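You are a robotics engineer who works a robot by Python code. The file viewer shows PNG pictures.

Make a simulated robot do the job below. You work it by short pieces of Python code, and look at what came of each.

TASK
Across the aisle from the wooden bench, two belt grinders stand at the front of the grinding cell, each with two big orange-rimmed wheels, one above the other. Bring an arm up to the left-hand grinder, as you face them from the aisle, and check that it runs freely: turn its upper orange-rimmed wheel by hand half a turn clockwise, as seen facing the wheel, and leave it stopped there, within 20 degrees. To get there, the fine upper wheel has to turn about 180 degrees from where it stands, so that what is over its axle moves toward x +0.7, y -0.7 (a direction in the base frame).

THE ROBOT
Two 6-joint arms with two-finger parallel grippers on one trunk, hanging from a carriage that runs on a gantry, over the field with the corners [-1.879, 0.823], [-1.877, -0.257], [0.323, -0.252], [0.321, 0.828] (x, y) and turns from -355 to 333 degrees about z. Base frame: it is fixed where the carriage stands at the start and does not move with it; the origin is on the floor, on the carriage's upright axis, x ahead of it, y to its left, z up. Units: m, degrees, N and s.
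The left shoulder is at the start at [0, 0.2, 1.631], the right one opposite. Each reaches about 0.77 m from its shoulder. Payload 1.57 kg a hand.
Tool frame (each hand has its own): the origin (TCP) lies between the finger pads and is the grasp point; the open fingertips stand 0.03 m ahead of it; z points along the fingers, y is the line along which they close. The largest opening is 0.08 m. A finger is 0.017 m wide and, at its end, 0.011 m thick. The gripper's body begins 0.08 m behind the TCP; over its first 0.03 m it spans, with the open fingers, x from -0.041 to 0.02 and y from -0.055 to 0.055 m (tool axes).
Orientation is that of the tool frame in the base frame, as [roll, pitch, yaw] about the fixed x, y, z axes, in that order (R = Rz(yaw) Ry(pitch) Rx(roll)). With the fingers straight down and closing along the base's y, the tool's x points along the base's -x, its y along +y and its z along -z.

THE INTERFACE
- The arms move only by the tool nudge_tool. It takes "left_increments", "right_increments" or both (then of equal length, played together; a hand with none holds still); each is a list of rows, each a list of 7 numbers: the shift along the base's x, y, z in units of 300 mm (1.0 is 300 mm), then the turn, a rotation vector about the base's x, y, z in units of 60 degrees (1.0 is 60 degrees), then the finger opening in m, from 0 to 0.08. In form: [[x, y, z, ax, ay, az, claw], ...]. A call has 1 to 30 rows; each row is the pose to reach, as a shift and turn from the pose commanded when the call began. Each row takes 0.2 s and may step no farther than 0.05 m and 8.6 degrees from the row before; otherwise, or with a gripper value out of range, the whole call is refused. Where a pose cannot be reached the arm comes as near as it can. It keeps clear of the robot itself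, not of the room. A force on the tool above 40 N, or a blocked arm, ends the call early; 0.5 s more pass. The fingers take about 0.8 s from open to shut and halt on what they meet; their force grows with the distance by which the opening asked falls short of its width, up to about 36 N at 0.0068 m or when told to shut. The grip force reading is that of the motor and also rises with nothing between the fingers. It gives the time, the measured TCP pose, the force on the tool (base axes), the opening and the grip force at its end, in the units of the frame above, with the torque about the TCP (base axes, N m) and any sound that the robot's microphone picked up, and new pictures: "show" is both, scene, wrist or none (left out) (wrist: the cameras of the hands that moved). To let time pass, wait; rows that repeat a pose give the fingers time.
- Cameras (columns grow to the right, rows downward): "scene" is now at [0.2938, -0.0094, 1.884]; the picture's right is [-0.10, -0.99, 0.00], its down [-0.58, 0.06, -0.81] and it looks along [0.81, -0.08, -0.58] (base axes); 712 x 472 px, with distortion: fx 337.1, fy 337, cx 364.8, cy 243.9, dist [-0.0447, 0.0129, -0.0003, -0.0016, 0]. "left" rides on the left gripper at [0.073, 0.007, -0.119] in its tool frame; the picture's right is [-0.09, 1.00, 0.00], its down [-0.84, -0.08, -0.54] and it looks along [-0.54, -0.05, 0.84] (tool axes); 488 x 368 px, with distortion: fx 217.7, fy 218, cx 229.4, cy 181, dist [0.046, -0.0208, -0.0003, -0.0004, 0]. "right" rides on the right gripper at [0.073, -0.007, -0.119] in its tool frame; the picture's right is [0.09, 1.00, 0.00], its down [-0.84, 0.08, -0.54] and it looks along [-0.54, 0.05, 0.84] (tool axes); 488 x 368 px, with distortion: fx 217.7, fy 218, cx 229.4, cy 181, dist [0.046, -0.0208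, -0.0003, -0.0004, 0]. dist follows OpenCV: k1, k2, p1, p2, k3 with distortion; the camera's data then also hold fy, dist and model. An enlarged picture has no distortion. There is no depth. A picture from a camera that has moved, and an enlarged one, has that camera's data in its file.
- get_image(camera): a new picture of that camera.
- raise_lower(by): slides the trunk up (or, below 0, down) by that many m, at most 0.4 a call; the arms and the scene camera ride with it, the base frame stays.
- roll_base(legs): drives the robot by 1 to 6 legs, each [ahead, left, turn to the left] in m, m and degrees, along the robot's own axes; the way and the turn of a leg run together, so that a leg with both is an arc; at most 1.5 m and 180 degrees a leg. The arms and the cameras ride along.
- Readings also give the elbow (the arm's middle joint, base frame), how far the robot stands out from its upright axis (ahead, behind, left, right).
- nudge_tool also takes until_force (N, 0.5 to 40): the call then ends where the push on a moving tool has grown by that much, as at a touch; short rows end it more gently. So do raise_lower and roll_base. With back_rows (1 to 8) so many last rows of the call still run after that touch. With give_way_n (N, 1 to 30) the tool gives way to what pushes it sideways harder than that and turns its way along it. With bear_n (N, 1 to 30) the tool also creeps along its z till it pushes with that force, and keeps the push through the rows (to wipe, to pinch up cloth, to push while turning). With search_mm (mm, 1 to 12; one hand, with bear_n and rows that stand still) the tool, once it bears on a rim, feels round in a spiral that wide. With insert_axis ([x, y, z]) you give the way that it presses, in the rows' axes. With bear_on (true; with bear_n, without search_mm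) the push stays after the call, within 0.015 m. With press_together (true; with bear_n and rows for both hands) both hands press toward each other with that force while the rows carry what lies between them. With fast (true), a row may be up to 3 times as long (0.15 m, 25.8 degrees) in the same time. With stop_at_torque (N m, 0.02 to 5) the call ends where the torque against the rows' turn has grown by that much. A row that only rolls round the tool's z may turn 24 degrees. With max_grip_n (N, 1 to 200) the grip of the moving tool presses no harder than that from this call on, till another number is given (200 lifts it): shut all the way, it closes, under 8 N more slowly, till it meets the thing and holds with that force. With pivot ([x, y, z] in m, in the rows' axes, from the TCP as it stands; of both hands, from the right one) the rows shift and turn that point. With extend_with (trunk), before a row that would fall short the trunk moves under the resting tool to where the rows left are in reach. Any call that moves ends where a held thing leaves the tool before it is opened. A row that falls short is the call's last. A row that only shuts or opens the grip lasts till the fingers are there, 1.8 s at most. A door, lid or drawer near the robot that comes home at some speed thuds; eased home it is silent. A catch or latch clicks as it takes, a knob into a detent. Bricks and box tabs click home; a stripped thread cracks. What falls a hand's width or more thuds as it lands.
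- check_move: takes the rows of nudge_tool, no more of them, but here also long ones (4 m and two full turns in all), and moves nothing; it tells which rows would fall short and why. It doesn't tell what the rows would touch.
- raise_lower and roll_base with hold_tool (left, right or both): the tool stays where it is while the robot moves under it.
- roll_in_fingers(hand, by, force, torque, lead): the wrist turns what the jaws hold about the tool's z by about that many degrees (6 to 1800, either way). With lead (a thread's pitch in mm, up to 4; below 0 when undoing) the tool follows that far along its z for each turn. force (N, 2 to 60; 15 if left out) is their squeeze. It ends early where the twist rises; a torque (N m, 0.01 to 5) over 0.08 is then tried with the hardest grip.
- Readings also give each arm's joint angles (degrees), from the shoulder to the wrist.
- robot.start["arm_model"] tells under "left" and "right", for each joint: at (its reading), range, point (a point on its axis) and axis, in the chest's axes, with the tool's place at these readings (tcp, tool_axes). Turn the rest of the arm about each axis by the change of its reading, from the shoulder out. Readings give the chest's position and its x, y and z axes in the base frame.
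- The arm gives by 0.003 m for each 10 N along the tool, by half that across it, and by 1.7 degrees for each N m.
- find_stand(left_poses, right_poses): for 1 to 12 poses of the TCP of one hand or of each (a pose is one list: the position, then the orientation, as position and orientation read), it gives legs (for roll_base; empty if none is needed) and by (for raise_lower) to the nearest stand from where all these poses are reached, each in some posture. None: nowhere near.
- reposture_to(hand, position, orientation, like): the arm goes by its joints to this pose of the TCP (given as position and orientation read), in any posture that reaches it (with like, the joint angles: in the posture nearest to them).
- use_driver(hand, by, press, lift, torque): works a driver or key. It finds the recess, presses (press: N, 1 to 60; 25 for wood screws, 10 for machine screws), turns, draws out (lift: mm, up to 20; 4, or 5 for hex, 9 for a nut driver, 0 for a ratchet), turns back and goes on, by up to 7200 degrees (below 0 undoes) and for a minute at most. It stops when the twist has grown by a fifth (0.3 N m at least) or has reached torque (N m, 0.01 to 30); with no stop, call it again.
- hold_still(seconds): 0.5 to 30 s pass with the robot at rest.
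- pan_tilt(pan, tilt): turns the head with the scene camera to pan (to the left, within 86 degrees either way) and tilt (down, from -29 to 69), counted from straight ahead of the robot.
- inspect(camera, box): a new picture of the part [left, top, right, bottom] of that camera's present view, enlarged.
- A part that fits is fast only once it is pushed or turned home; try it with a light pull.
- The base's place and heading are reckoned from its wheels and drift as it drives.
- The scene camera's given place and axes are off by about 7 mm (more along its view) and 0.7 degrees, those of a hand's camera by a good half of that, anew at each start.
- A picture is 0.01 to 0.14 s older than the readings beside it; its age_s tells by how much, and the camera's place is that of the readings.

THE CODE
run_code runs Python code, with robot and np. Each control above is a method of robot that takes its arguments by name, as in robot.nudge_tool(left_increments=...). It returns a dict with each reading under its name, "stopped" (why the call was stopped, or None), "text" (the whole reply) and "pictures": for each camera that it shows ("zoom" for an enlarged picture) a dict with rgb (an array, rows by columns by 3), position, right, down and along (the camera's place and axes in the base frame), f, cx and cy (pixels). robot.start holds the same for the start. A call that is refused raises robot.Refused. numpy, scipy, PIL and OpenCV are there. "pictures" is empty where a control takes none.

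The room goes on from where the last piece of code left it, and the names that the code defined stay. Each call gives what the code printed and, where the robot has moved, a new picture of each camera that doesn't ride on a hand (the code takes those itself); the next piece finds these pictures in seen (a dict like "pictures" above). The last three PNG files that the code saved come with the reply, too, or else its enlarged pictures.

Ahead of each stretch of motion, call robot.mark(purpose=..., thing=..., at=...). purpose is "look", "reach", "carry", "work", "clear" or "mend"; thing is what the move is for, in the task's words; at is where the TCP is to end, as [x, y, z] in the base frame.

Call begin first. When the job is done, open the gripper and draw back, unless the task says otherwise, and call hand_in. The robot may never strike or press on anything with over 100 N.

Request:
begin()

```text
The code runs in /workdir/runs/start0.
time: 0.0
left_position: [0.3589, 0.1687, 1.0011]
left_orientation: [-179.9, 0.0, -180.0]
left_ft_force: [0.4, 1.0, -0.2]
left_wrist_torque: [0.01, 0.01, -0.01]
left_finger_gap: 0.0801
left_gripper_force: 0.1
left_joint angles: [-5.1, 35.3, 0.0, 14.6, 0.0, -49.9, 5.1]
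left_elbow: [0.1988, 0.1819, 1.4048]
right_position: [0.3551, -0.1782, 1.0003]
right_orientation: [-180.0, -0.1, 180.0]
right_ft_force: [0.6, -0.5, -0.2]
right_wrist_torque: [0.01, 0.0, 0.0]
right_finger_gap: 0.08
right_gripper_force: 0.1
right_joint angles: [-3.6, 30.5, 0.0, 24.5, 0.0, -55.0, 3.6]
right_elbow: [0.1834, -0.1899, 1.3871]
trunk travel left (down, up): [-0.63, 0.006]
robot x, y, heading: [-0.0009, -0.0015, 0.2]
stands out: [0.401, 0.094, 0.268, 0.266]
chest position: [-0.0007, -0.0001, 1.6312]
chest axes: [[1.0, 0.0, 0.0], [0.0, 1.0, 0.0], [0.0, 0.0, 1.0]]
head pan, tilt: [-5.8, 35.7]
at 0 s; pictures: scene
```

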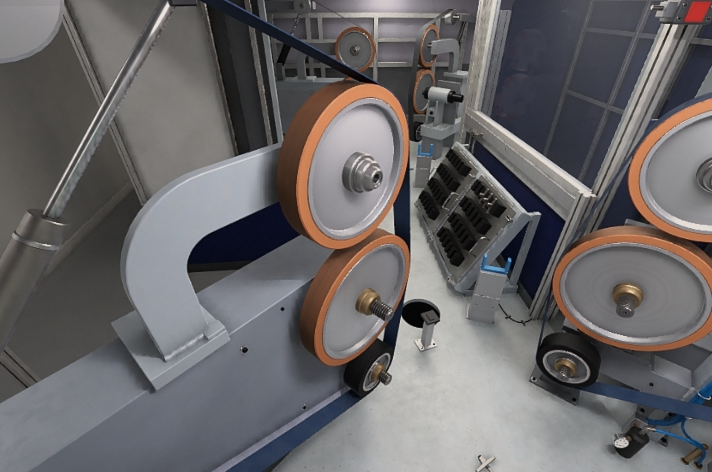

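```python
import numpy as np, cv2
from PIL import Image
print(robot.start.keys())
print(robot.start['arm_model'])
p=robot.start['pictures']['scene']
print({k:v for k,v in p.items() if k!='rgb'})
r=robot.get_image(camera='scene'); s0=r['pictures']['scene']
Image.fromarray(s0['rgb']).resize((1424,944),Image.LANCZOS).save('s0.png')
for c in ['left','right']:
    r=robot.get_image(camera=c); q=r['pictures'][c]
    print({k:v for k,v in q.items() if k!='rgb'})
    Image.fromarray(q['rgb']).resize((976,736),Image.LANCZOS).save(c+'0.png')
    globals()[c+'0']=q
```

```text
dict_keys(['stopped', 'text', 'time', 'left_position', 'left_orientation', 'left_ft_force', 'left_wrist_torque', 'left_finger_gap', 'left_gripper_force', 'left_joint angles', 'left_elbow', 'right_position', 'right_orientation', 'right_ft_force', 'right_wrist_torque', 'right_finger_gap', 'right_gripper_force', 'right_joint angles', 'right_elbow', 'trunk travel left (down, up)', 'robot x, y, heading', 'stands out', 'chest position', 'chest axes', 'head pan, tilt', 'pictures', 'arm_model'])
{'left': {'at': [-5.05, 35.26, 0.0, 14.64, 0.0, -49.9, 5.05], 'range': [[-107.0, 107.0], [-66.0, 124.0], [0.0, 0.0], [2.0, 147.0], [-164.0, 164.0], [-55.0, 115.0], [-172.0, 172.0]], 'point': [[0.0, 0.1996, 0.0952], [0.0, 0.1996, 0.0], [0.0523, 0.195, -0.0742], [0.2014, 0.1818, -0.228], [0.2373, 0.1786, -0.302], [0.3591, 0.1678, -0.405], [0.3591, 0.1678, -0.475]], 'axis': [[0.0, 0.0, 1.0], [-0.088, -0.9961, 0.0], [0.0, 0.0, 0.0], [-0.088, -0.9961, 0.0], [-0.762, 0.0673, 0.644], [-0.0881, -0.9961, 0.0], [-0.0001, 0.0, 1.0]], 'slides': [False, False, False, False, False, False, False], 'tcp': [0.3591, 0.1678, -0.63], 'tool_axes': [[-1.0, 0.0, -0.0001], [0.0, 1.0, 0.0], [0.0001, 0.0, -1.0]]}, 'right': {'at': [-3.56, 30.54, 0.0,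 24.47, 0.0, -55.0, 3.56], 'range': [[-107.0, 107.0], [-66.0, 124.0], [0.0, 0.0], [2.0, 147.0], [-164.0, 164.0], [-55.0, 115.0], [-172.0, 172.0]], 'point': [[0.0, -0.1996, 0.0952], [0.0, -0.1996, 0.0], [0.0461, -0.1967, -0.0782], [0.1824, -0.1882, -0.2439], [0.2247, -0.1856, -0.3144], [0.3555, -0.1775, -0.4061], [0.3555, -0.1775, -0.4761]], 'axis': [[0.0, 0.0, -1.0], [0.0621, -0.9981, 0.0], [0.0, 0.0, 0.0], [0.0621, -0.9981, 0.0], [0.8177, 0.0509, -0.5735], [0.0621, -0.9981, 0.0], [0.0001, 0.0, -1.0]], 'slides': [False, False, False, False, False, False, False], 'tcp': [0.3555, -0.1775, -0.6311], 'tool_axes': [[-1.0, 0.0, -0.0001], [0.0, 1.0, 0.0], [0.0001, 0.0, -1.0]]}}
{'position': array([ 0.2938, -0.0094,  1.884 ]), 'right': array([-0.1003, -0.995 ,  0.    ]), 'down': array([-0.5808,  0.0585, -0.812 ]), 'along': array([ 0.8079, -0.0814, -0.5837]), 'f': 337.1, 'cx': 364.8, 'cy': 243.9, 'fy': 337.0, 'dist': array([-0.0447,  0.0129, -0.0003, -0.0016,  0.    ]), 'model': 'radial', 'age_s': 0.097}
{'position': array([0.2847, 0.174 , 1.1203]), 'right': array([0.0921, 0.9957, 0.0016]), 'down': array([ 0.8362, -0.0782,  0.5428]), 'along': array([ 0.5406, -0.0486, -0.8398]), 'f': 217.7, 'cx': 229.4, 'cy': 181.0, 'fy': 218.0, 'dist': array([ 0.046 , -0.0208, -0.0003, -0.0004,  0.    ]), 'model': 'radial', 'age_s': 0.078}
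{'position': array([ 0.2822, -0.1841,  1.119 ]), 'right': array([-9.170e-02,  9.957e-01,  3.000e-04]), 'down': array([0.8369, 0.0769, 0.5418]), 'along': array([ 0.5395,  0.0499, -0.8405]), 'f': 217.7, 'cx': 229.4, 'cy': 181.0, 'fy': 218.0, 'dist': array([ 0.046 , -0.0208, -0.0003, -0.0004,  0.    ]), 'model': 'radial', 'age_s': 0.097}
at 0 s; pictures: s0.png, left0.png, right0.png
```

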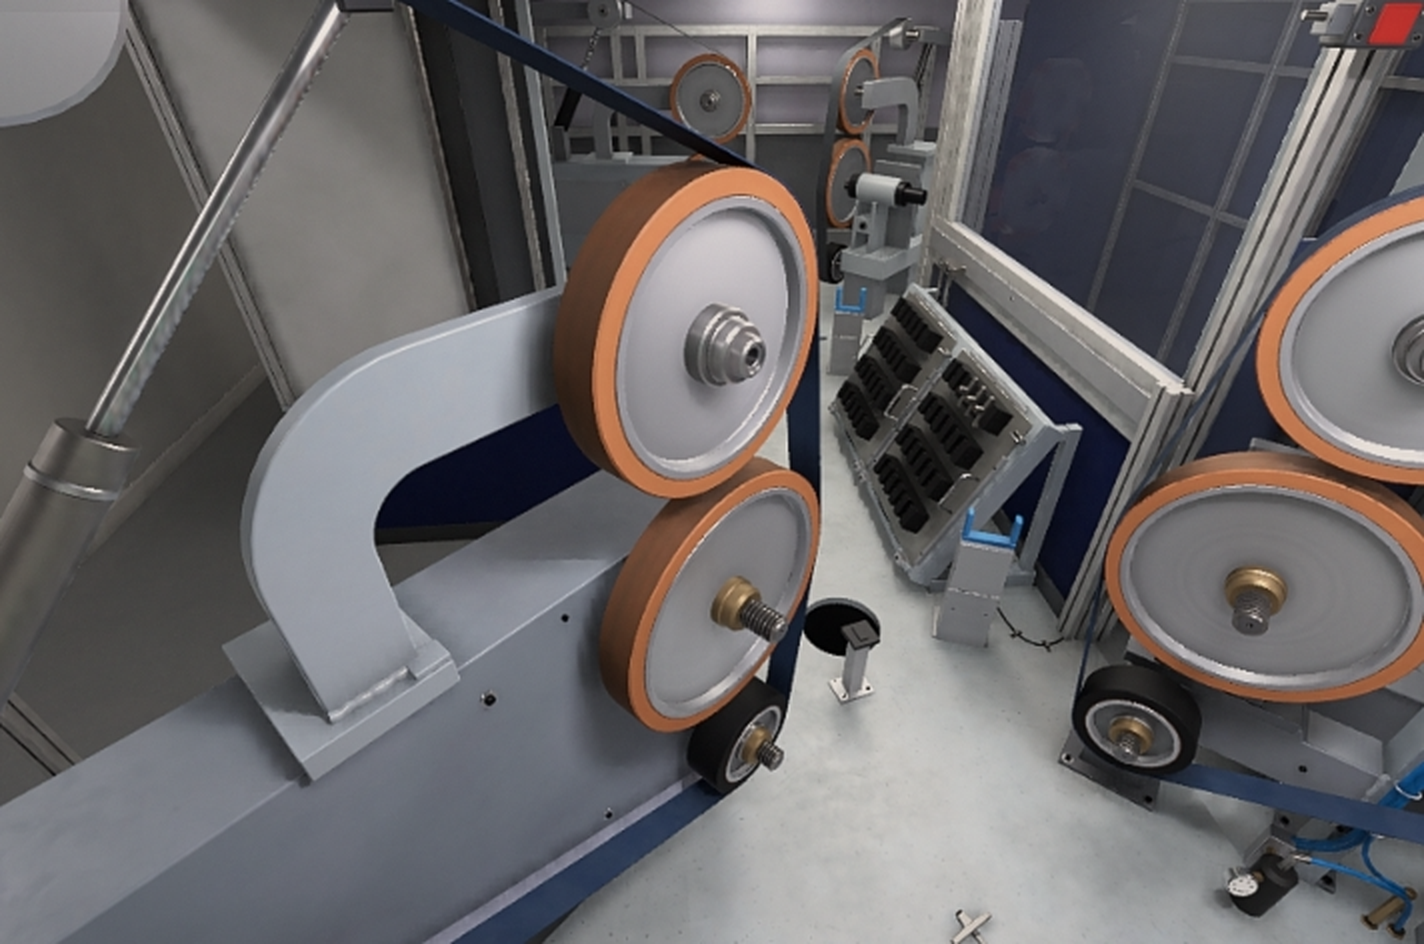

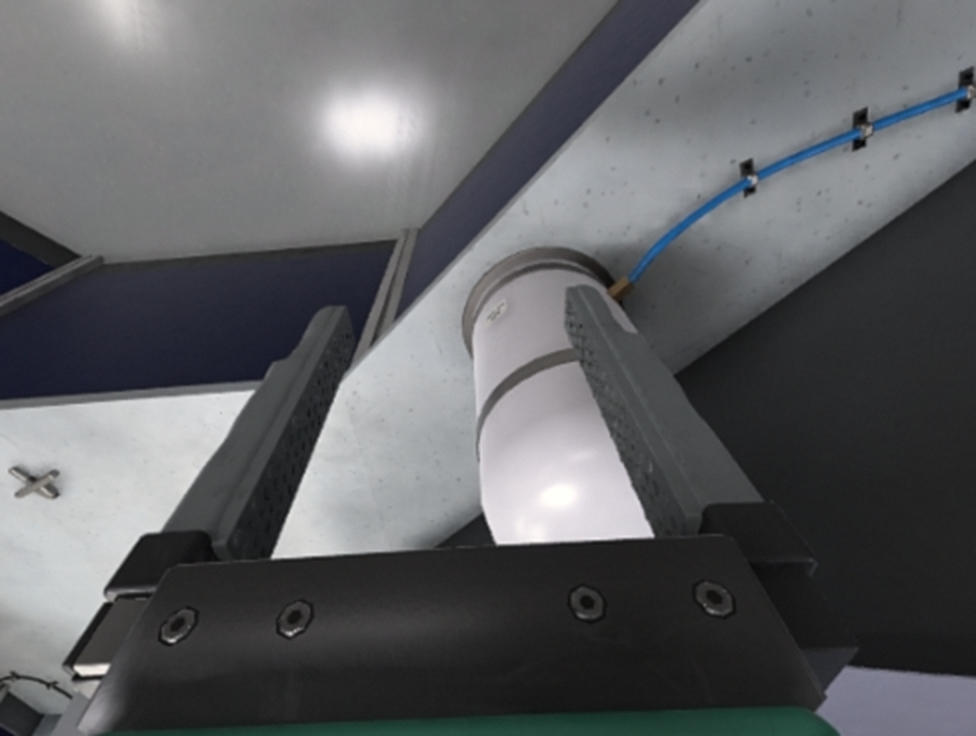

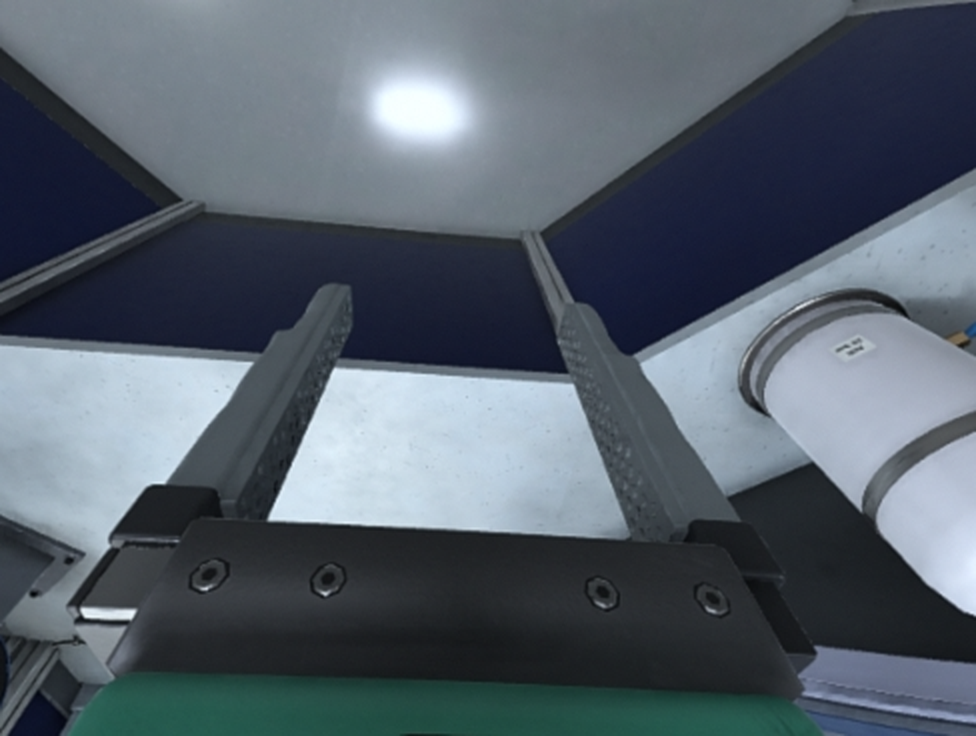

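```python
r=robot.inspect(camera='scene',box=[255,70,435,260]); z0=r['pictures']['zoom']
print({k:v for k,v in z0.items() if k!='rgb'}, z0['rgb'].shape)
Image.fromarray(z0['rgb']).save('z0.png')
r=robot.inspect(camera='scene',box=[325,135,400,210]); z1=r['pictures']['zoom']
Image.fromarray(z1['rgb']).save('z1.png')
r=robot.inspect(camera='scene',box=[270,210,450,410]); z2=r['pictures']['zoom']
Image.fromarray(z2['rgb']).save('z2.png')
```

```text
{'position': array([ 0.2938, -0.0094,  1.884 ]), 'right': array([-0.1003, -0.995 ,  0.    ]), 'down': array([-0.5808,  0.0585, -0.812 ]), 'along': array([ 0.8079, -0.0814, -0.5837]), 'f': 831.0, 'cx': 405.1, 'cy': 434.6, 'age_s': 0.097} (475, 712, 3)
at 0 s; pictures: z0.png, z1.png, z2.png
```

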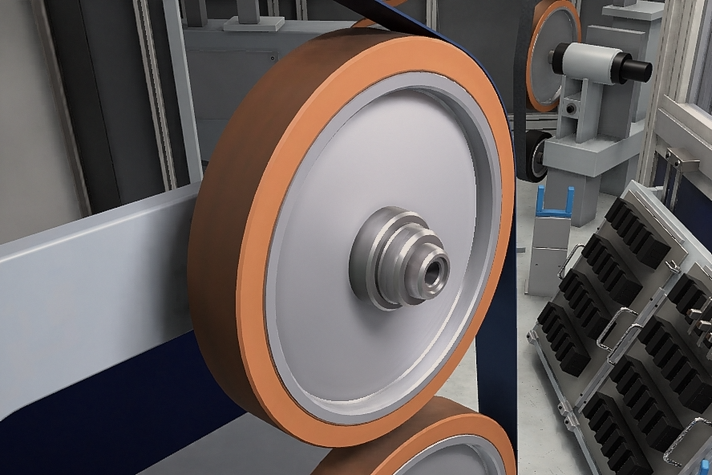

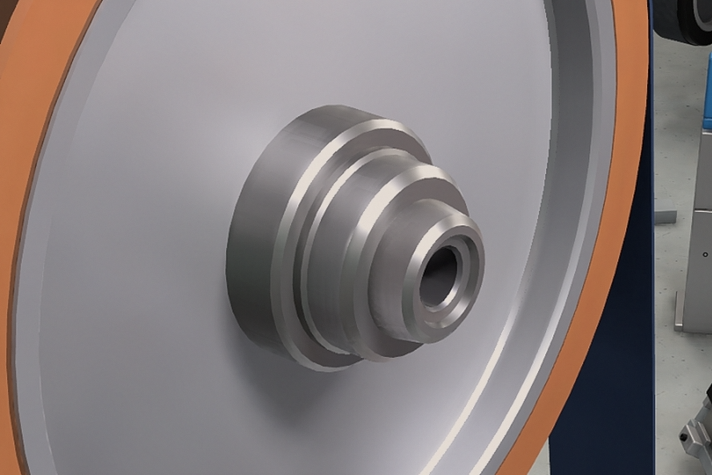

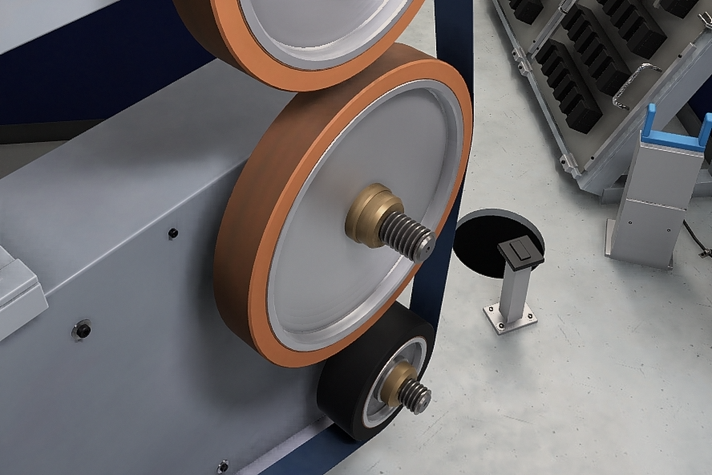

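```python
from scipy.optimize import least_squares
from scipy.spatial.transform import Rotation as Rot
from scipy import ndimage as ndi
def rays(p,uv):
    uv=np.atleast_2d(np.array(uv,float))
    K=np.array([[p['f'],0,p['cx']],[0,p.get('fy',p['f']),p['cy']],[0,0,1]])
    d=np.array(p['dist']) if 'dist' in p else np.zeros(5)
    n=cv2.undistortPoints(uv.reshape(-1,1,2),K,d).reshape(-1,2)
    v=n[:,:1]*p['right']+n[:,1:]*p['down']+p['along']
    return v/np.linalg.norm(v,axis=1,keepdims=True)
def proj(p,X):
    X=np.atleast_2d(X)-p['position']
    c=np.stack([X@p['right'],X@p['down'],X@p['along']],1)
    K=np.array([[p['f'],0,p['cx']],[0,p.get('fy',p['f']),p['cy']],[0,0,1]])
    d=np.array(p['dist']) if 'dist' in p else np.zeros(5)
    return cv2.projectPoints(c,np.zeros(3),np.zeros(3),K,d)[0].reshape(-1,2)
def inner_edge(p,c,rmin,rmax,n=180):
    im=p['rgb'].astype(float); s=(im[...,0]-im[...,2])/(im.sum(2)+30)
    out=[]
    for a in np.linspace(0,2*np.pi,n,endpoint=False):
        rr=np.arange(rmin,rmax,0.25); x=c[0]+rr*np.cos(a); y=c[1]+rr*np.sin(a)
        v=ndi.map_coordinates(s,[y,x],order=1,cval=0)
        k=np.where(v>0.13)[0]
        if len(k) and k[0]>0: out.append([x[k[0]],y[k[0]]])
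    return np.array(out)
e0=inner_edge(z0,(385,250),80,260)
def basis(az,el=0):
    n=np.array([np.cos(az)*np.cos(el),np.sin(az)*np.cos(el),np.sin(el)]) # into wheel
    r=np.cross(n,[0,0,1]); r/=np.linalg.norm(r); u=np.cross(r,n)
    return n,r,u
def circ_res(p,e,C,n,R):
    v=rays(p,e); t=((C-p['position'])@n)/(v@n); X=p['position']+v*t[:,None]
    return np.linalg.norm(X-C,axis=1)-R
f=lambda x: circ_res(z0,e0,x[:3],basis(x[3],x[4])[0],0.175)
s=least_squares(f,[1.05,-0.05,1.55,0.78,0],loss='soft_l1',f_scale=0.001)
print(s.x[:3],np.degrees(s.x[3:]),np.std(s.fun))
im=z0['rgb'].copy()
for q in e0: cv2.circle(im,(int(round(q[0])),int(round(q[1]))),1,(0,255,0),-1)
Image.fromarray(im).save('a.png')
# texture check
r=robot.inspect(camera='scene',box=[270,90,360,170]); t0a=r['pictures']['zoom']
r=robot.inspect(camera='scene',box=[270,160,360,240]); t0b=r['pictures']['zoom']
def enh(im,s=12,g=8):
    a=im.astype(float).mean(2); a=ndi.gaussian_filter(a,1.2); b=ndi.gaussian_filter(a,s)
    return np.clip(128+g*(a-b),0,255).astype(np.uint8)
Image.fromarray(np.vstack([np.hstack([t['rgb'],np.dstack([enh(t['rgb'])]*3)]) for t in (t0a,t0b)])).save('b.png')
```

```text
[ 1.06279147 -0.0799693   1.54166229] [4.34570567e+01 4.33197350e-02] 0.00022631298323707382
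at 0 s; pictures: a.png, b.png
```

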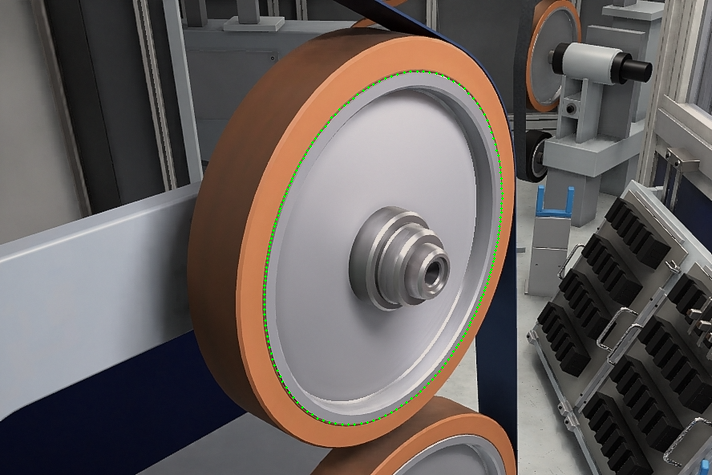

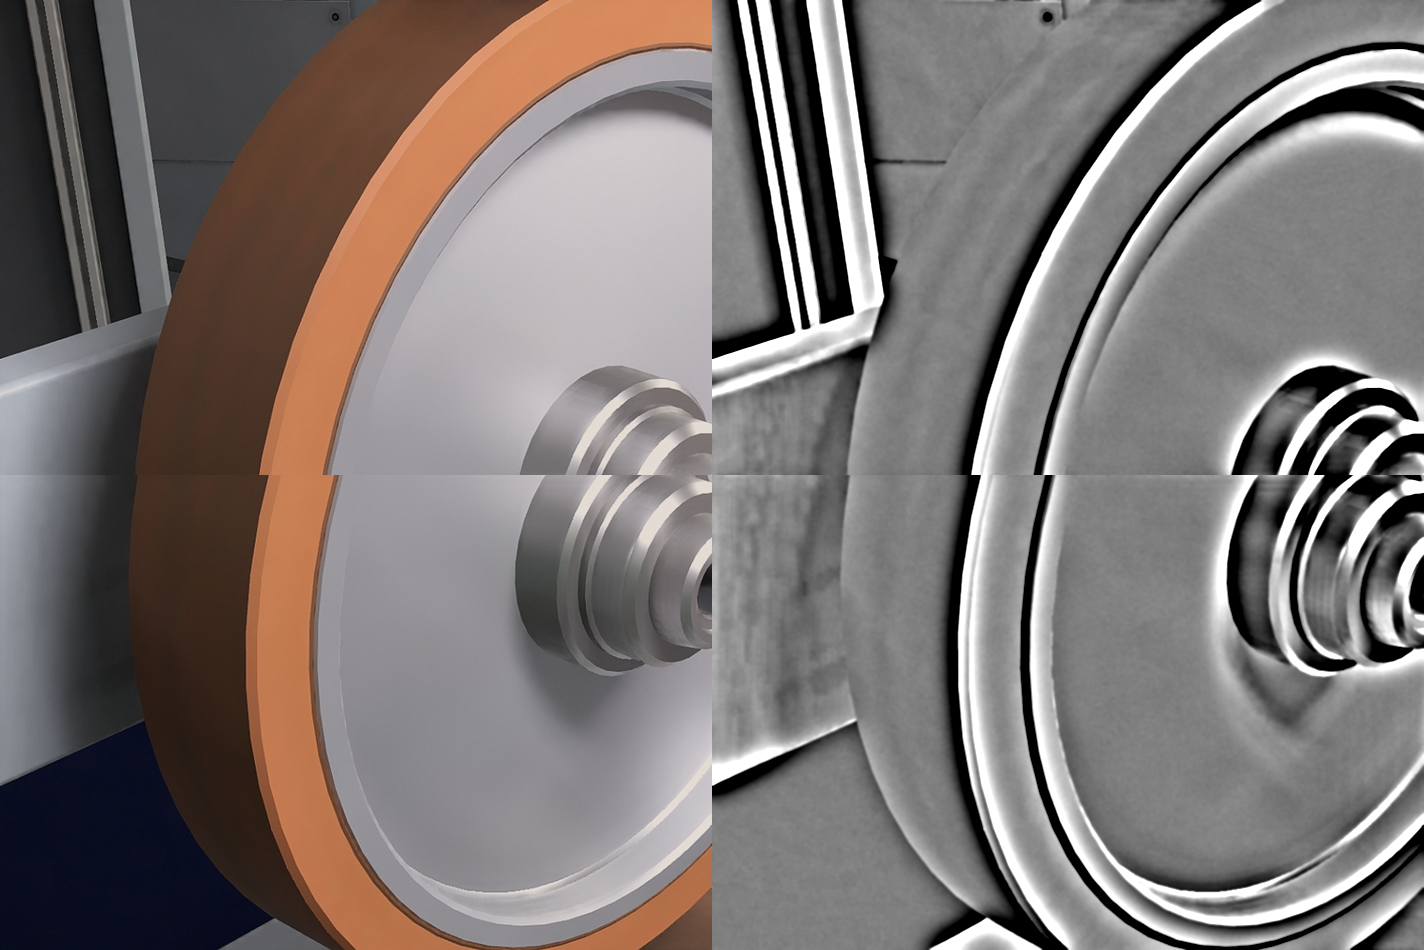

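```python
robot.mark(purpose='look',thing='upper orange-rimmed wheel of the left-hand grinder',at=[0.355,-0.178,1.0])
r=robot.pan_tilt(pan=-38,tilt=30); s1=r['pictures']['scene']
print(r['text']); print({k:v for k,v in s1.items() if k!='rgb'})
C0=s.x[:3]; n0,r0,u0=basis(s.x[3])
def ring(C,n,r,u,R,d=0,N=72):
    a=np.linspace(0,2*np.pi,N,endpoint=False)[:,None]
    return C+d*n+R*(np.sin(a)*r+np.cos(a)*u)
q=proj(s1,ring(C0,n0,r0,u0,0.215)); box=[*np.floor(q.min(0)),*np.ceil(q.max(0))]; print(box)
z3=robot.inspect(camera='scene',box=[int(b) for b in box])['pictures']['zoom']
e3=inner_edge(z3,proj(z3,C0)[0],80,300)
im=z3['rgb'].copy()
for q in e3: cv2.circle(im,(int(round(q[0])),int(round(q[1]))),1,(0,255,0),-1)
Image.fromarray(im).save('a.png')
f=lambda x: np.r_[circ_res(z0,e0,x[:3],basis(x[3],x[4])[0],x[5]),circ_res(z3,e3,x[:3],basis(x[3],x[4])[0],x[5])]/x[5]*0.175
s2=least_squares(f,[1.05,-0.05,1.55,0.78,0,0.175],loss='soft_l1',f_scale=0.001)
print(s2.x[:3],np.degrees(s2.x[3:5]),s2.x[5],np.std(s2.fun))
```

```text
time: 1.4
left_position: [0.3589, 0.1687, 1.0011]
left_orientation: [-179.9, 0.0, -180.0]
left_ft_force: [-0.6, 0.1, -0.2]
left_wrist_torque: [0.01, -0.04, -0.01]
left_finger_gap: 0.0801
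left_gripper_force: 0.0
left_joint angles: [-5.1, 35.3, 0.0, 14.6, 0.0, -49.9, 5.0]
left_elbow: [0.1988, 0.1819, 1.4048]
right_position: [0.3551, -0.1782, 1.0003]
right_orientation: [-180.0, -0.1, 180.0]
right_ft_force: [-0.7, 0.1, 0.6]
right_wrist_torque: [0.01, 0.02, -0.03]
right_finger_gap: 0.08
right_gripper_force: 0.0
right_joint angles: [-3.6, 30.5, 0.0, 24.5, 0.0, -55.0, 3.6]
right_elbow: [0.1834, -0.1899, 1.3871]
trunk travel left (down, up): [-0.63, 0.006]
robot x, y, heading: [-0.0009, -0.0015, 0.2]
stands out: [0.401, 0.094, 0.268, 0.266]
chest position: [-0.0007, -0.0001, 1.6312]
chest axes: [[1.0, 0.0, 0.0], [0.0, 1.0, 0.0], [0.0, 0.0, 1.0]]
head pan, tilt: [-38.0, 30.0]
{'position': array([ 0.2768, -0.0601,  1.8937]), 'right': array([-0.6163, -0.7875,  0.    ]), 'down': array([-0.3932,  0.3078, -0.8664]), 'along': array([ 0.6823, -0.534 , -0.4994]), 'f': 337.1, 'cx': 364.8, 'cy': 243.9, 'fy': 337.0, 'dist': array([-0.0447,  0.0129, -0.0003, -0.0016,  0.    ]), 'model': 'radial', 'age_s': 0.071}
[np.float64(44.0), np.float64(135.0), np.float64(208.0), np.float64(341.0)]
[ 0.79552404 -0.05534978  1.66025539] [4.34991220e+01 2.02961026e-02] 0.11436212938673078 0.00044599784586449347
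at 1 s; pictures: scene, a.png
```

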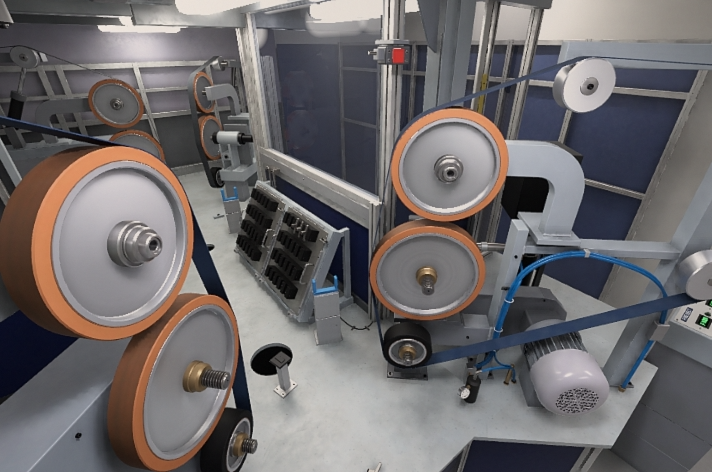

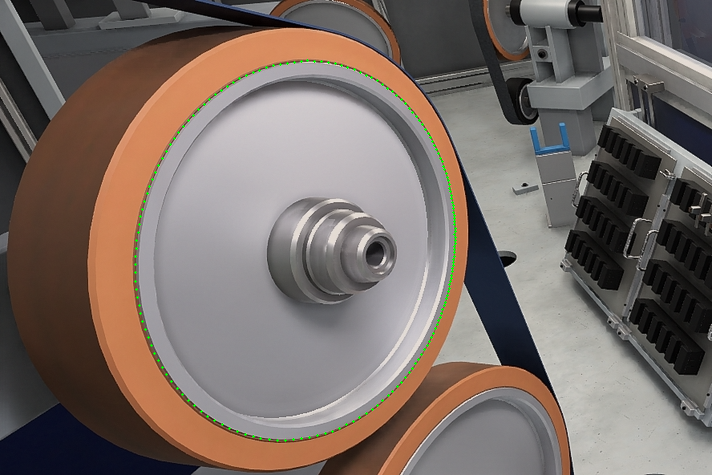

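```python
def Rc(p): return np.stack([p['right'],p['down'],p['along']],1)
def corr(p,w,t=np.zeros(3)):
    q=dict(p); R=Rc(p); R2=R@Rot.from_rotvec(w).as_matrix()
    q['right'],q['down'],q['along']=R2.T; q['position']=p['position']+R@t; return q
sift=cv2.SIFT_create(contrastThreshold=0.02)
def feats(p):
    g=cv2.cvtColor(p['rgb'],cv2.COLOR_RGB2GRAY); return sift.detectAndCompute(g,None)
def match(pa,pb):
    ka,da=feats(pa); kb,db=feats(pb)
    m=[a for a,b in cv2.BFMatcher().knnMatch(da,db,k=2) if a.distance<0.7*b.distance]
    return np.array([ka[a.queryIdx].pt for a in m]),np.array([kb[a.trainIdx].pt for a in m])
ua,ub=match(s0,s1); print(len(ua))
def epi(pa,pb,ua,ub):
    a=rays(pa,ua); b=rays(pb,ub); t=pb['position']-pa['position']; nn=np.cross(a,t); nn/=np.linalg.norm(nn,axis=1,keepdims=True)
    return (nn*b).sum(1)*337
def f(x):
    w=x[5:8]; t=x[8:11]; n=basis(x[3],0)[0]
    return np.r_[circ_res(corr(z0,w,t),e0,x[:3],n,x[4])/x[4]*200,circ_res(corr(z3,w,t),e3,x[:3],n,x[4])/x[4]*200,epi(corr(s0,w,t),corr(s1,w,t),ua,ub)*2,w/0.01,t/0.007]
s3=least_squares(f,[0.8,-0.055,1.66,0.76,0.114,0,0,0,0,0,0],loss='cauchy',x_scale=0.01)
x=s3.x; print(x[:3],np.degrees(x[3]),x[4],np.degrees(x[5:8]),x[8:]); print(np.sqrt(np.diag(np.linalg.inv(s3.jac.T@s3.jac))))
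W,T=x[5:8],x[8:11]; C=x[:3]; n,rt,up=basis(x[3]); Ri=x[4]
# profile from z1: fit (depth, radius) for hand-picked circles
def fitc(p,pts):
    p=corr(p,W,T); s=least_squares(lambda y:circ_res(p,np.array(pts,float),C+y[0]*n,n,y[1]),[-0.01,0.02]); return s.x.round(4),np.abs(s.fun).max().round(4)
print('hub base',fitc(z1,[[226,265],[240,195],[280,130],[240,325]]))
print('step1 front',fitc(z1,[[270,285],[285,210],[325,146],[285,345]]))
print('step2 back',fitc(z1,[[301,285],[315,220],[350,167],[315,335]]))
print('step2 front',fitc(z1,[[341,295],[352,235],[385,185],[355,345]]))
print('step3 back',fitc(z1,[[368,285],[380,240],[410,204],[380,325]]))
print('step3 front',fitc(z1,[[402,300],[413,255],[440,220],[412,333]]))
print('tip',fitc(z1,[[414,300],[425,258],[460,226],[484,265],[440,340]]))
print('outer front',fitc(z0,[[236,290],[252,205],[300,110],[250,380]]))
print('outer back',fitc(z0,[[188,270],[205,180],[255,88],[205,360]]))
print('metal inner front',fitc(z0,[[276,300],[292,210],[340,125],[420,87],[490,180],[350,415]]))
print('disc edge',fitc(z0,[[474,190],[460,125],[455,285],[400,370]]))
```

```text
171
[ 0.79098338 -0.06922309  1.66239439] 41.935280983815474 0.11348455201768233 [0.0399786  1.32040584 0.78574075] [ 2.49307944e-04  9.78962359e-06 -9.17562084e-05]
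[0.0432299  0.00889789 0.01798388 0.01248238 0.0082686  0.00164622
 0.01059237 0.00659051 0.00180408 0.00689854 0.00699394]
hub base (array([0.0129, 0.0326]), np.float64(0.0002))
step1 front (array([-0.0017,  0.0323]), np.float64(0.0001))
step2 back (array([-0.0064,  0.0262]), np.float64(0.0002))
step2 front (array([-0.017,  0.024]), np.float64(0.0004))
step3 back (array([-0.0196,  0.0167]), np.float64(0.0002))
step3 front (array([0.0177, 0.0576]), np.float64(0.0079))
tip (array([-0.032,  0.014]), np.float64(0.0011))
outer front (array([0.0025, 0.1306]), np.float64(0.0004))
outer back (array([0.0398, 0.1334]), np.float64(0.0007))
metal inner front (array([0.0011, 0.1045]), np.float64(0.0028))
disc edge (array([0.0241, 0.1108]), np.float64(0.0021))
at 1 s; pictures: none, as the robot has not moved
```

```python
AM=robot.start['arm_model']['right']
def fk(q,m=AM):
    R=np.eye(3); t=np.zeros(3); pts=[]
    for i in range(7):
        a=np.array(m['axis'][i]); p=np.array(m['point'][i]); pts.append(R@p+t)
        if np.linalg.norm(a)<0.5: continue
        Ri_=Rot.from_rotvec(a/np.linalg.norm(a)*np.radians(q[i]-m['at'][i])).as_matrix()
        t=t+R@(p-Ri_@p); R=R@Ri_
    return R@np.array(m['tcp'])+t, R@np.array(m['tool_axes']).T, np.array(pts)
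idx=[0,1,3,4,5,6]
def ik(P,R,chest,h,q0):
    Rz=Rot.from_euler('z',h,degrees=True).as_matrix(); Pl=Rz.T@(P-chest); Rl=Rz.T@R
    def f(y):
        q=np.zeros(7); q[idx]=y; p,r,_=fk(q); return np.r_[(p-Pl)*5,Rot.from_matrix(r@Rl.T).as_rotvec()]
    s=least_squares(f,np.array(q0,float)[idx]); q=np.zeros(7); q[idx]=s.x; return q,np.abs(s.fun).max()
def toolR(n,roll):
    xx=np.array([0,0,-1.]); xx=xx-n*(xx@n); xx/=np.linalg.norm(xx)
    return Rot.from_rotvec(n*np.radians(roll)).as_matrix()@np.stack([xx,np.cross(n,xx),n],1)
np.set_printoptions(precision=4,suppress=True,linewidth=150)
Cg=np.array([0.793,-0.062,1.661]); ng=basis(np.radians(43))[0]
for bx,by,h in [(0.05,-0.24,43),(0.02,-0.24,43),(0.0,-0.24,43),(0.0,-0.15,43)]:
    print(bx,by,h)
    for d in (-0.14,-0.10,-0.02,0.02):
        q,e=ik(Cg+d*ng,toolR(ng,-90),np.array([bx,by,1.631]),h,[0,60,0,60,0,-30,0]); print('  ',d,q.round(1),round(e,4))
```

```text
0.05 -0.24 43
   -0.14 [ 30.5  46.7   0.  115.2  31.8 -74.5 -99.4] 0.0
   -0.1 [  27.5   50.     0.   105.    29.9  -68.  -102.1] 0.0
   -0.02 [  22.9   59.1    0.    80.3   29.   -53.2 -108.4] 0.0
   0.02 [  21.    65.8    0.    63.7   31.2  -43.9 -113.5] 0.0
0.02 -0.24 43
   -0.14 [  31.5   49.4    0.   106.7   33.8  -69.9 -103. ] 0.0
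   -0.1 [  28.6   53.2    0.    95.9   32.4  -63.2 -106. ] 0.0
   -0.02 [  24.1   64.     0.    68.1   33.7  -47.3 -114.3] 0.0
   0.02 [  22.3   73.     0.    46.5   39.8  -36.3 -123.9] 0.0
0.0 -0.24 43
   -0.14 [  32.1   51.5    0.   100.7   35.3  -66.7 -105.6] 0.0
   -0.1 [  29.3   55.7    0.    89.3   34.4  -59.9 -108.9] 0.0
   -0.02 [  24.8   68.1    0.    58.2   38.   -43.  -119.8] 0.0
   0.02 [  23.    82.5    0.    24.4   55.6  -28.3 -142.1] 0.0
0.0 -0.15 43
   -0.14 [  45.2   50.8    0.   102.9   48.3  -71.7 -109.4] 0.0
   -0.1 [  41.3   54.1    0.    93.5   46.2  -66.2 -112.8] 0.0
   -0.02 [  35.    63.7    0.    68.8   46.   -52.9 -122.1] 0.0
   0.02 [  32.5   71.4    0.    50.2   50.5  -44.1 -131.1] 0.0
at 1 s; pictures: none, as the robot has not moved
```

```python
th=np.radians(42.8); dxy=np.array([0.011,-0.2385])
a=Rot.from_euler('z',-th/2).as_matrix()[:2,:2]@dxy/np.sinc(th/2/np.pi); print(a)
robot.mark(purpose='reach',thing='upper orange-rimmed wheel of the left-hand grinder',at=list(Cg-0.12*ng))
r=robot.roll_base(legs=[[float(a[0]),float(a[1]),42.8]]); print(r['text']); st=r
s2p=r['pictures']['scene']; print({k:v for k,v in s2p.items() if k!='rgb'})
def zoomring(cam,p,C,n,R,d=0):
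    _,r_,u_=basis(np.arctan2(n[1],n[0]))
    q=proj(p,ring(C,n,r_,u_,R,d)); h,w=p['rgb'].shape[:2]
    box=[max(0,int(q[:,0].min())),max(0,int(q[:,1].min())),min(w,int(q[:,0].max())+1),min(h,int(q[:,1].max())+1)]
    return robot.inspect(camera=cam,box=box)['pictures']['zoom']
z4=zoomring('scene',s2p,Cg,ng,0.145)
e4=inner_edge(z4,proj(z4,Cg)[0],90,300)
im=z4['rgb'].copy()
for q in e4: cv2.circle(im,(int(round(q[0])),int(round(q[1]))),1,(0,255,0),-1)
Image.fromarray(im).save('a.png')
f=lambda x: np.concatenate([circ_res(z,e,x[:3],basis(x[3],x[4])[0],x[5]) for z,e in ((z0,e0),(z3,e3),(z4,e4))])/x[5]*0.175
s4=least_squares(f,[0.8,-0.05,1.66,0.76,0,0.115],loss='soft_l1',f_scale=0.001)
print(s4.x[:3],np.degrees(s4.x[3:5]),s4.x[5],np.std(s4.fun))
```

```text
[-0.0786 -0.2314]
time: 3.8
left_position: [0.1585, 0.1296, 1.0003]
left_orientation: [180.0, 0.0, -137.0]
left_ft_force: [-0.1, -0.7, 0.3]
left_wrist_torque: [0.01, -0.01, -0.03]
left_finger_gap: 0.0801
left_gripper_force: 0.0
left_joint angles: [-5.0, 35.2, 0.0, 14.7, 0.0, -49.9, 5.0]
left_elbow: [0.0321, 0.03, 1.4029]
right_position: [0.3912, -0.1253, 0.9996]
right_orientation: [-179.9, 0.1, -136.8]
right_ft_force: [-0.4, 0.4, 0.2]
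right_wrist_torque: [0.01, 0.0, 0.01]
right_finger_gap: 0.08
right_gripper_force: 0.1
right_joint angles: [-3.6, 30.6, 0.0, 24.5, 0.0, -55.0, 3.6]
right_elbow: [0.2739, -0.2477, 1.3858]
trunk travel left (down, up): [-0.63, 0.006]
robot x, y, heading: [0.0127, -0.2419, 43.2]
stands out: [0.401, 0.094, 0.268, 0.266]
chest position: [0.0115, -0.2383, 1.6313]
chest axes: [[0.7298, 0.6837, 0.0], [-0.6837, 0.7298, 0.0001], [0.0, -0.0001, 1.0]]
head pan, tilt: [-38.1, 30.0]
{'position': array([ 0.2548, -0.0936,  1.8937]), 'right': array([ 0.0885, -0.9961, -0.0001]), 'down': array([-0.4974, -0.0441, -0.8664]), 'along': array([ 0.863 ,  0.0767, -0.4994]), 'f': 337.1, 'cx': 364.8, 'cy': 243.9, 'fy': 337.0, 'dist': array([-0.0447,  0.0129, -0.0003, -0.0016,  0.    ]), 'model': 'radial', 'age_s': 0.101}
[ 0.879  -0.0626  1.6228] [43.3602  0.0334] 0.1329793644322565 0.0068516286688723015
at 4 s; pictures: scene, a.png
```

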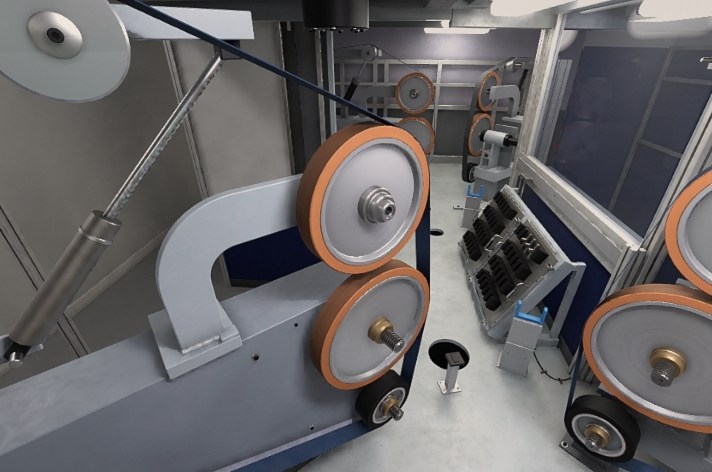

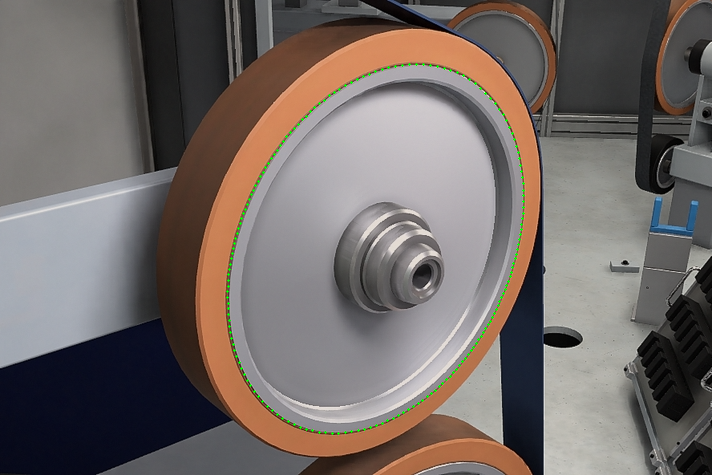

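```python
s2p=robot.get_image(camera='scene')['pictures']['scene']
z5=robot.inspect(camera='scene',box=[300,240,500,440])['pictures']['zoom']
print(z3['position'],z3['along'],z4['position'],z4['along'],s2p['position'],s2p['along'])
for z,e in ((z0,e0),(z3,e3),(z4,e4)):
    s=least_squares(lambda x: circ_res(z,e,x[:3],basis(x[3],x[4])[0],0.125),[0.8,-0.05,1.66,0.76,0],loss='soft_l1',f_scale=0.001); print(s.x[:3],np.degrees(s.x[3:]),np.std(s.fun), s.x[:3]-z['position'])
def mv(p,d,c=np.array([0.0115,-0.2383,0])):
    R=Rot.from_euler('z',d[2]).as_matrix(); q=dict(p)
    for k in ('right','down','along'): q[k]=R@p[k]
    q['position']=c+R@(p['position']-c)+[d[0],d[1],0]; return q
views={'s0':s0,'z0':z0,'z2':z2,'s1':s1,'z3':z3,'s2':s2p,'z4':z4,'z5':z5}
pairs=[('s0','s1'),('s0','s2'),('s1','s2'),('z0','z4'),('z2','z5'),('z0','z3'),('z3','z4')]
M={k:match(views[k[0]],views[k[1]]) for k in pairs}; print({k:len(v[0]) for k,v in M.items()})
def V(x):
    o={k:corr(v,x[5:8],x[8:11]) for k,v in views.items()}
    for k in ('s2','z4','z5'): o[k]=mv(o[k],x[11:14])
    for k in ('s1','z3'): o[k]=mv(o[k],[0,0,x[14]],np.array([0.2,0,0]))
    return o
def f(x):
    o=V(x); n=basis(x[3],0)[0]
    return np.concatenate([circ_res(o[k],e,x[:3],n,x[4])/x[4]*150 for k,e in (('z0',e0),('z3',e3),('z4',e4))]+[epi(o[a],o[b],*M[(a,b)])*(2 if a[0]=='s' else 4) for a,b in pairs]+[x[5:8]/0.01,x[8:11]/0.007,x[11:14]/[0.01,0.01,0.02],x[14:]/0.005])
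s5=least_squares(f,[0.82,-0.055,1.65,0.76,0.12]+[0]*10,loss='cauchy',x_scale=0.01)
x=s5.x; print(x[:3],np.degrees(x[3]),x[4],np.degrees(x[5:8]),x[8:11],x[11:13],np.degrees(x[13:])); print(np.sqrt(np.diag(np.linalg.inv(s5.jac.T@s5.jac))))
def tri(pa,pb,ua,ub):
    a=rays(pa,ua); b=rays(pb,ub); out=[]
    for i in range(len(a)):
        A=np.stack([a[i],-b[i]],1); t=np.linalg.lstsq(A,pb['position']-pa['position'],rcond=None)[0]
        out.append((pa['position']+a[i]*t[0]+pb['position']+b[i]*t[1])/2)
    return np.array(out)
o=V(x); X=tri(o['z2'],o['z5'],*M[('z2','z5')])
for u,p in zip(M[('z2','z5')][0],X):
    if u[0]>450 and u[1]>240: print(u.round(),p)
for c in ['left','right']:
    q=robot.get_image(camera=c)['pictures'][c]; globals()[c+'1']=q
    Image.fromarray(q['rgb']).resize((976,736),Image.LANCZOS).save(c+'1.png')
Image.fromarray(z5['rgb']).save('z5.png')
```

```text
[ 0.2768 -0.0601  1.8937] [ 0.6823 -0.534  -0.4994] [ 0.2548 -0.0936  1.8937] [ 0.863   0.0767 -0.4994] [ 0.2548 -0.0936  1.8937] [ 0.863   0.0767 -0.4994]
[ 0.8431 -0.0598  1.6395] [43.4575  0.0434] 0.00016163911673581499 [ 0.5493 -0.0504 -0.2445]
[ 0.8433 -0.0548  1.6384] [43.4988 -0.0324] 0.00012413328275335687 [ 0.5665  0.0053 -0.2553]
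[ 0.8414 -0.065   1.6386] [43.4668  0.0477] 0.00013002519010438208 [ 0.5866  0.0286 -0.2551]
{('s0', 's1'): 171, ('s0', 's2'): 192, ('s1', 's2'): 234, ('z0', 'z4'): 65, ('z2', 'z5'): 104, ('z0', 'z3'): 109, ('z3', 'z4'): 76}
[ 0.8171 -0.0502  1.648 ] 43.91080699941639 0.11868569503502512 [-0.3009 -0.3416 -0.298 ] [-0.0033 -0.0008  0.0031] [0.0049 0.0084] [ 0.0382 -0.042 ]
[0.0514 0.0049 0.0229 0.0042 0.0099 0.0006 0.0038 0.0022 0.0015 0.007  0.0088 0.0031 0.0078 0.0007 0.0006]
[466. 291.] [ 0.9859 -0.2073  1.0131]
[468. 265.] [ 1.9382 -0.483  -0.0786]
[487. 309.] [ 1.1122 -0.283   0.8032]
[502. 326.] [ 1.0742 -0.2989  0.8081]
[504. 246.] [ 1.115  -0.2974  0.9512]
[504. 246.] [ 1.115  -0.2974  0.9512]
[514. 270.] [ 1.0722 -0.304   0.9463]
[524. 320.] [ 1.0844 -0.3397  0.8037]
[526. 310.] [ 1.0931 -0.3437  0.8179]
[527. 340.] [ 1.0542 -0.3372  0.7948]
[534. 319.] [ 1.0854 -0.3554  0.8037]
[608. 273.] [ 1.1654 -0.5078  0.8154]
[609. 286.] [ 1.114  -0.4861  0.8437]
[643. 260.] [ 1.1965 -0.5857  0.7952]
[684. 252.] [ 1.2017 -0.6615  0.8037]
[702. 254.] [ 1.2023 -0.6973  0.7932]
[703. 248.] [ 1.2204 -0.7081  0.7888]
at 4 s; pictures: left1.png, right1.png, z5.png
```

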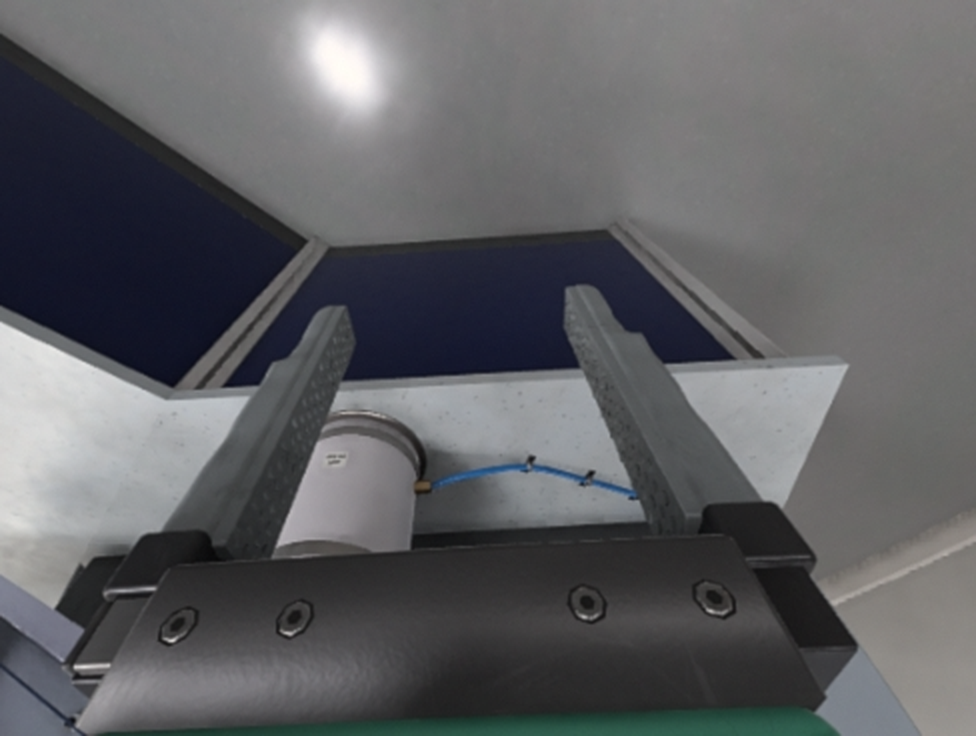

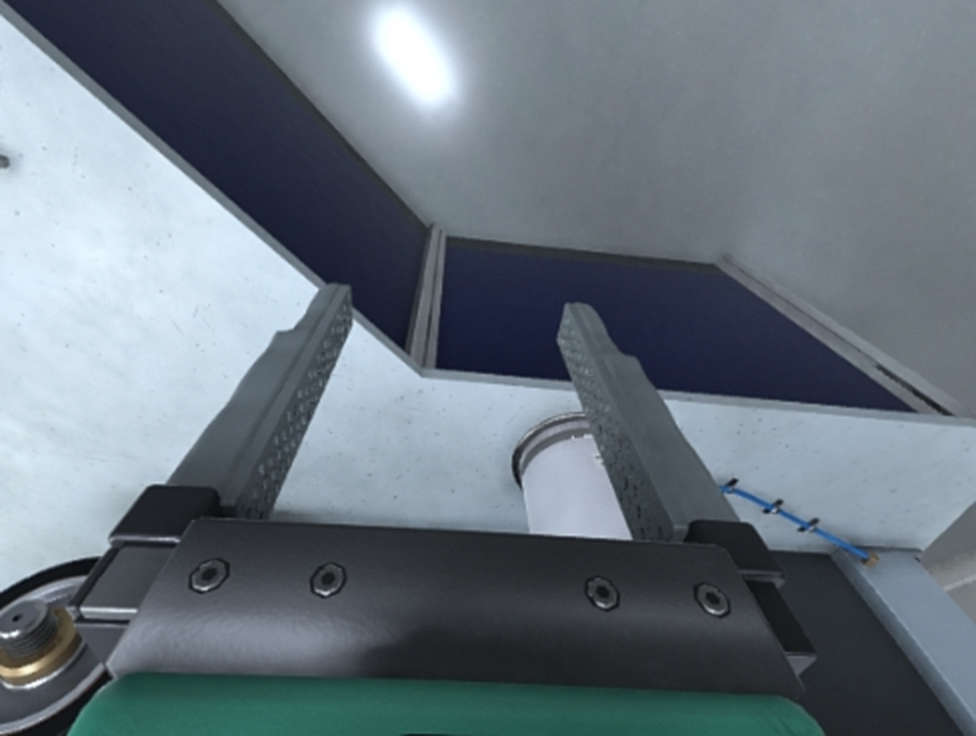

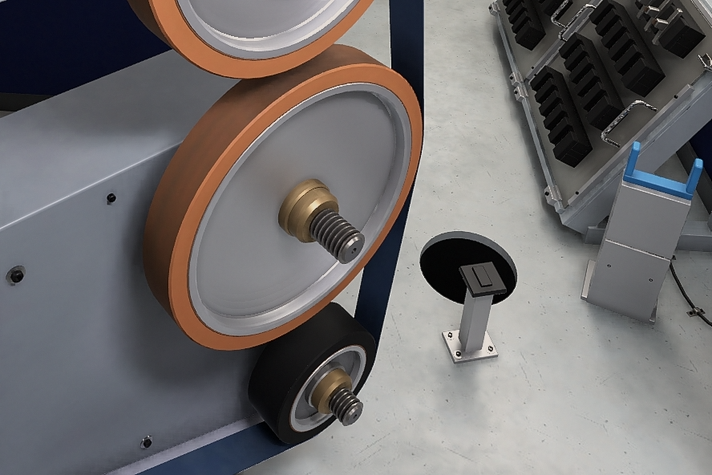

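```python
zr=robot.inspect(camera='right',box=[0,280,60,345])['pictures']['zoom']
Image.fromarray(zr['rgb']).save('a.png')
Xw=tri(right1,z5,[[8.2,308.3]],[[352.5,411]])[0]; print('wide',Xw, proj(right1,Xw),proj(z5,Xw), np.linalg.norm(Xw-z5['position']))
Xn=tri(o['z2'],o['z5'],[[423,401.5]],[[352.5,411]])[0]; print('narrow',Xn,np.linalg.norm(Xn-o['z5']['position']))
for u,p in zip(M[('z2','z5')][0],X):
    if 380<u[0]<440 and u[1]>350: print(u.round(),p,np.linalg.norm(p-o['z5']['position']))
k=np.linalg.norm(Xw-z5['position'])/np.linalg.norm(Xn-o['z5']['position']); print(k,k*x[4])
Ri=k*x[4]; C=z4['position']+np.array([0.5866,0.0286,-0.2551])*Ri/0.125; print(C)
```

```text
wide [ 0.895  -0.1429  0.9125] [[  6.8396 308.0128]] [[351.0323 411.1659]] 1.1726309875411598
narrow [ 0.8241 -0.1235  1.0217] 1.037444163956221
[381. 409.] [ 0.8542 -0.0769  0.9626] 1.1026194253214023
[392. 408.] [ 0.8568 -0.0911  0.9573] 1.1084843752095492
[393. 372.] [ 0.8572 -0.0912  1.0351] 1.0439388452657659
[395. 359.] [ 0.8606 -0.0939  1.0564] 1.0284606338471984
[401. 380.] [ 0.8531 -0.1008  1.023 ] 1.051702800051384
[412. 363.] [ 0.9    -0.1215  0.9867] 1.1087497522054566
[412. 398.] [ 0.8392 -0.1126  1.0051] 1.059183154474666
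[412. 398.] [ 0.8392 -0.1126  1.0051] 1.059183154474666
[419. 406.] [ 0.8224 -0.1186  1.0119] 1.044569613375614
[421. 382.] [ 0.8945 -0.1339  0.9483] 1.137740553887133
[421. 386.] [ 0.8856 -0.1332  0.953 ] 1.1288770510055615
[423. 399.] [ 0.8303 -0.1246  1.0151] 1.0463656330595403
[425. 404.] [ 0.8346 -0.129   0.9976] 1.063619565899742
1.1303075657290442 0.13415133904189894
[ 0.8843 -0.0629  1.6199]
at 4 s; pictures: a.png
```

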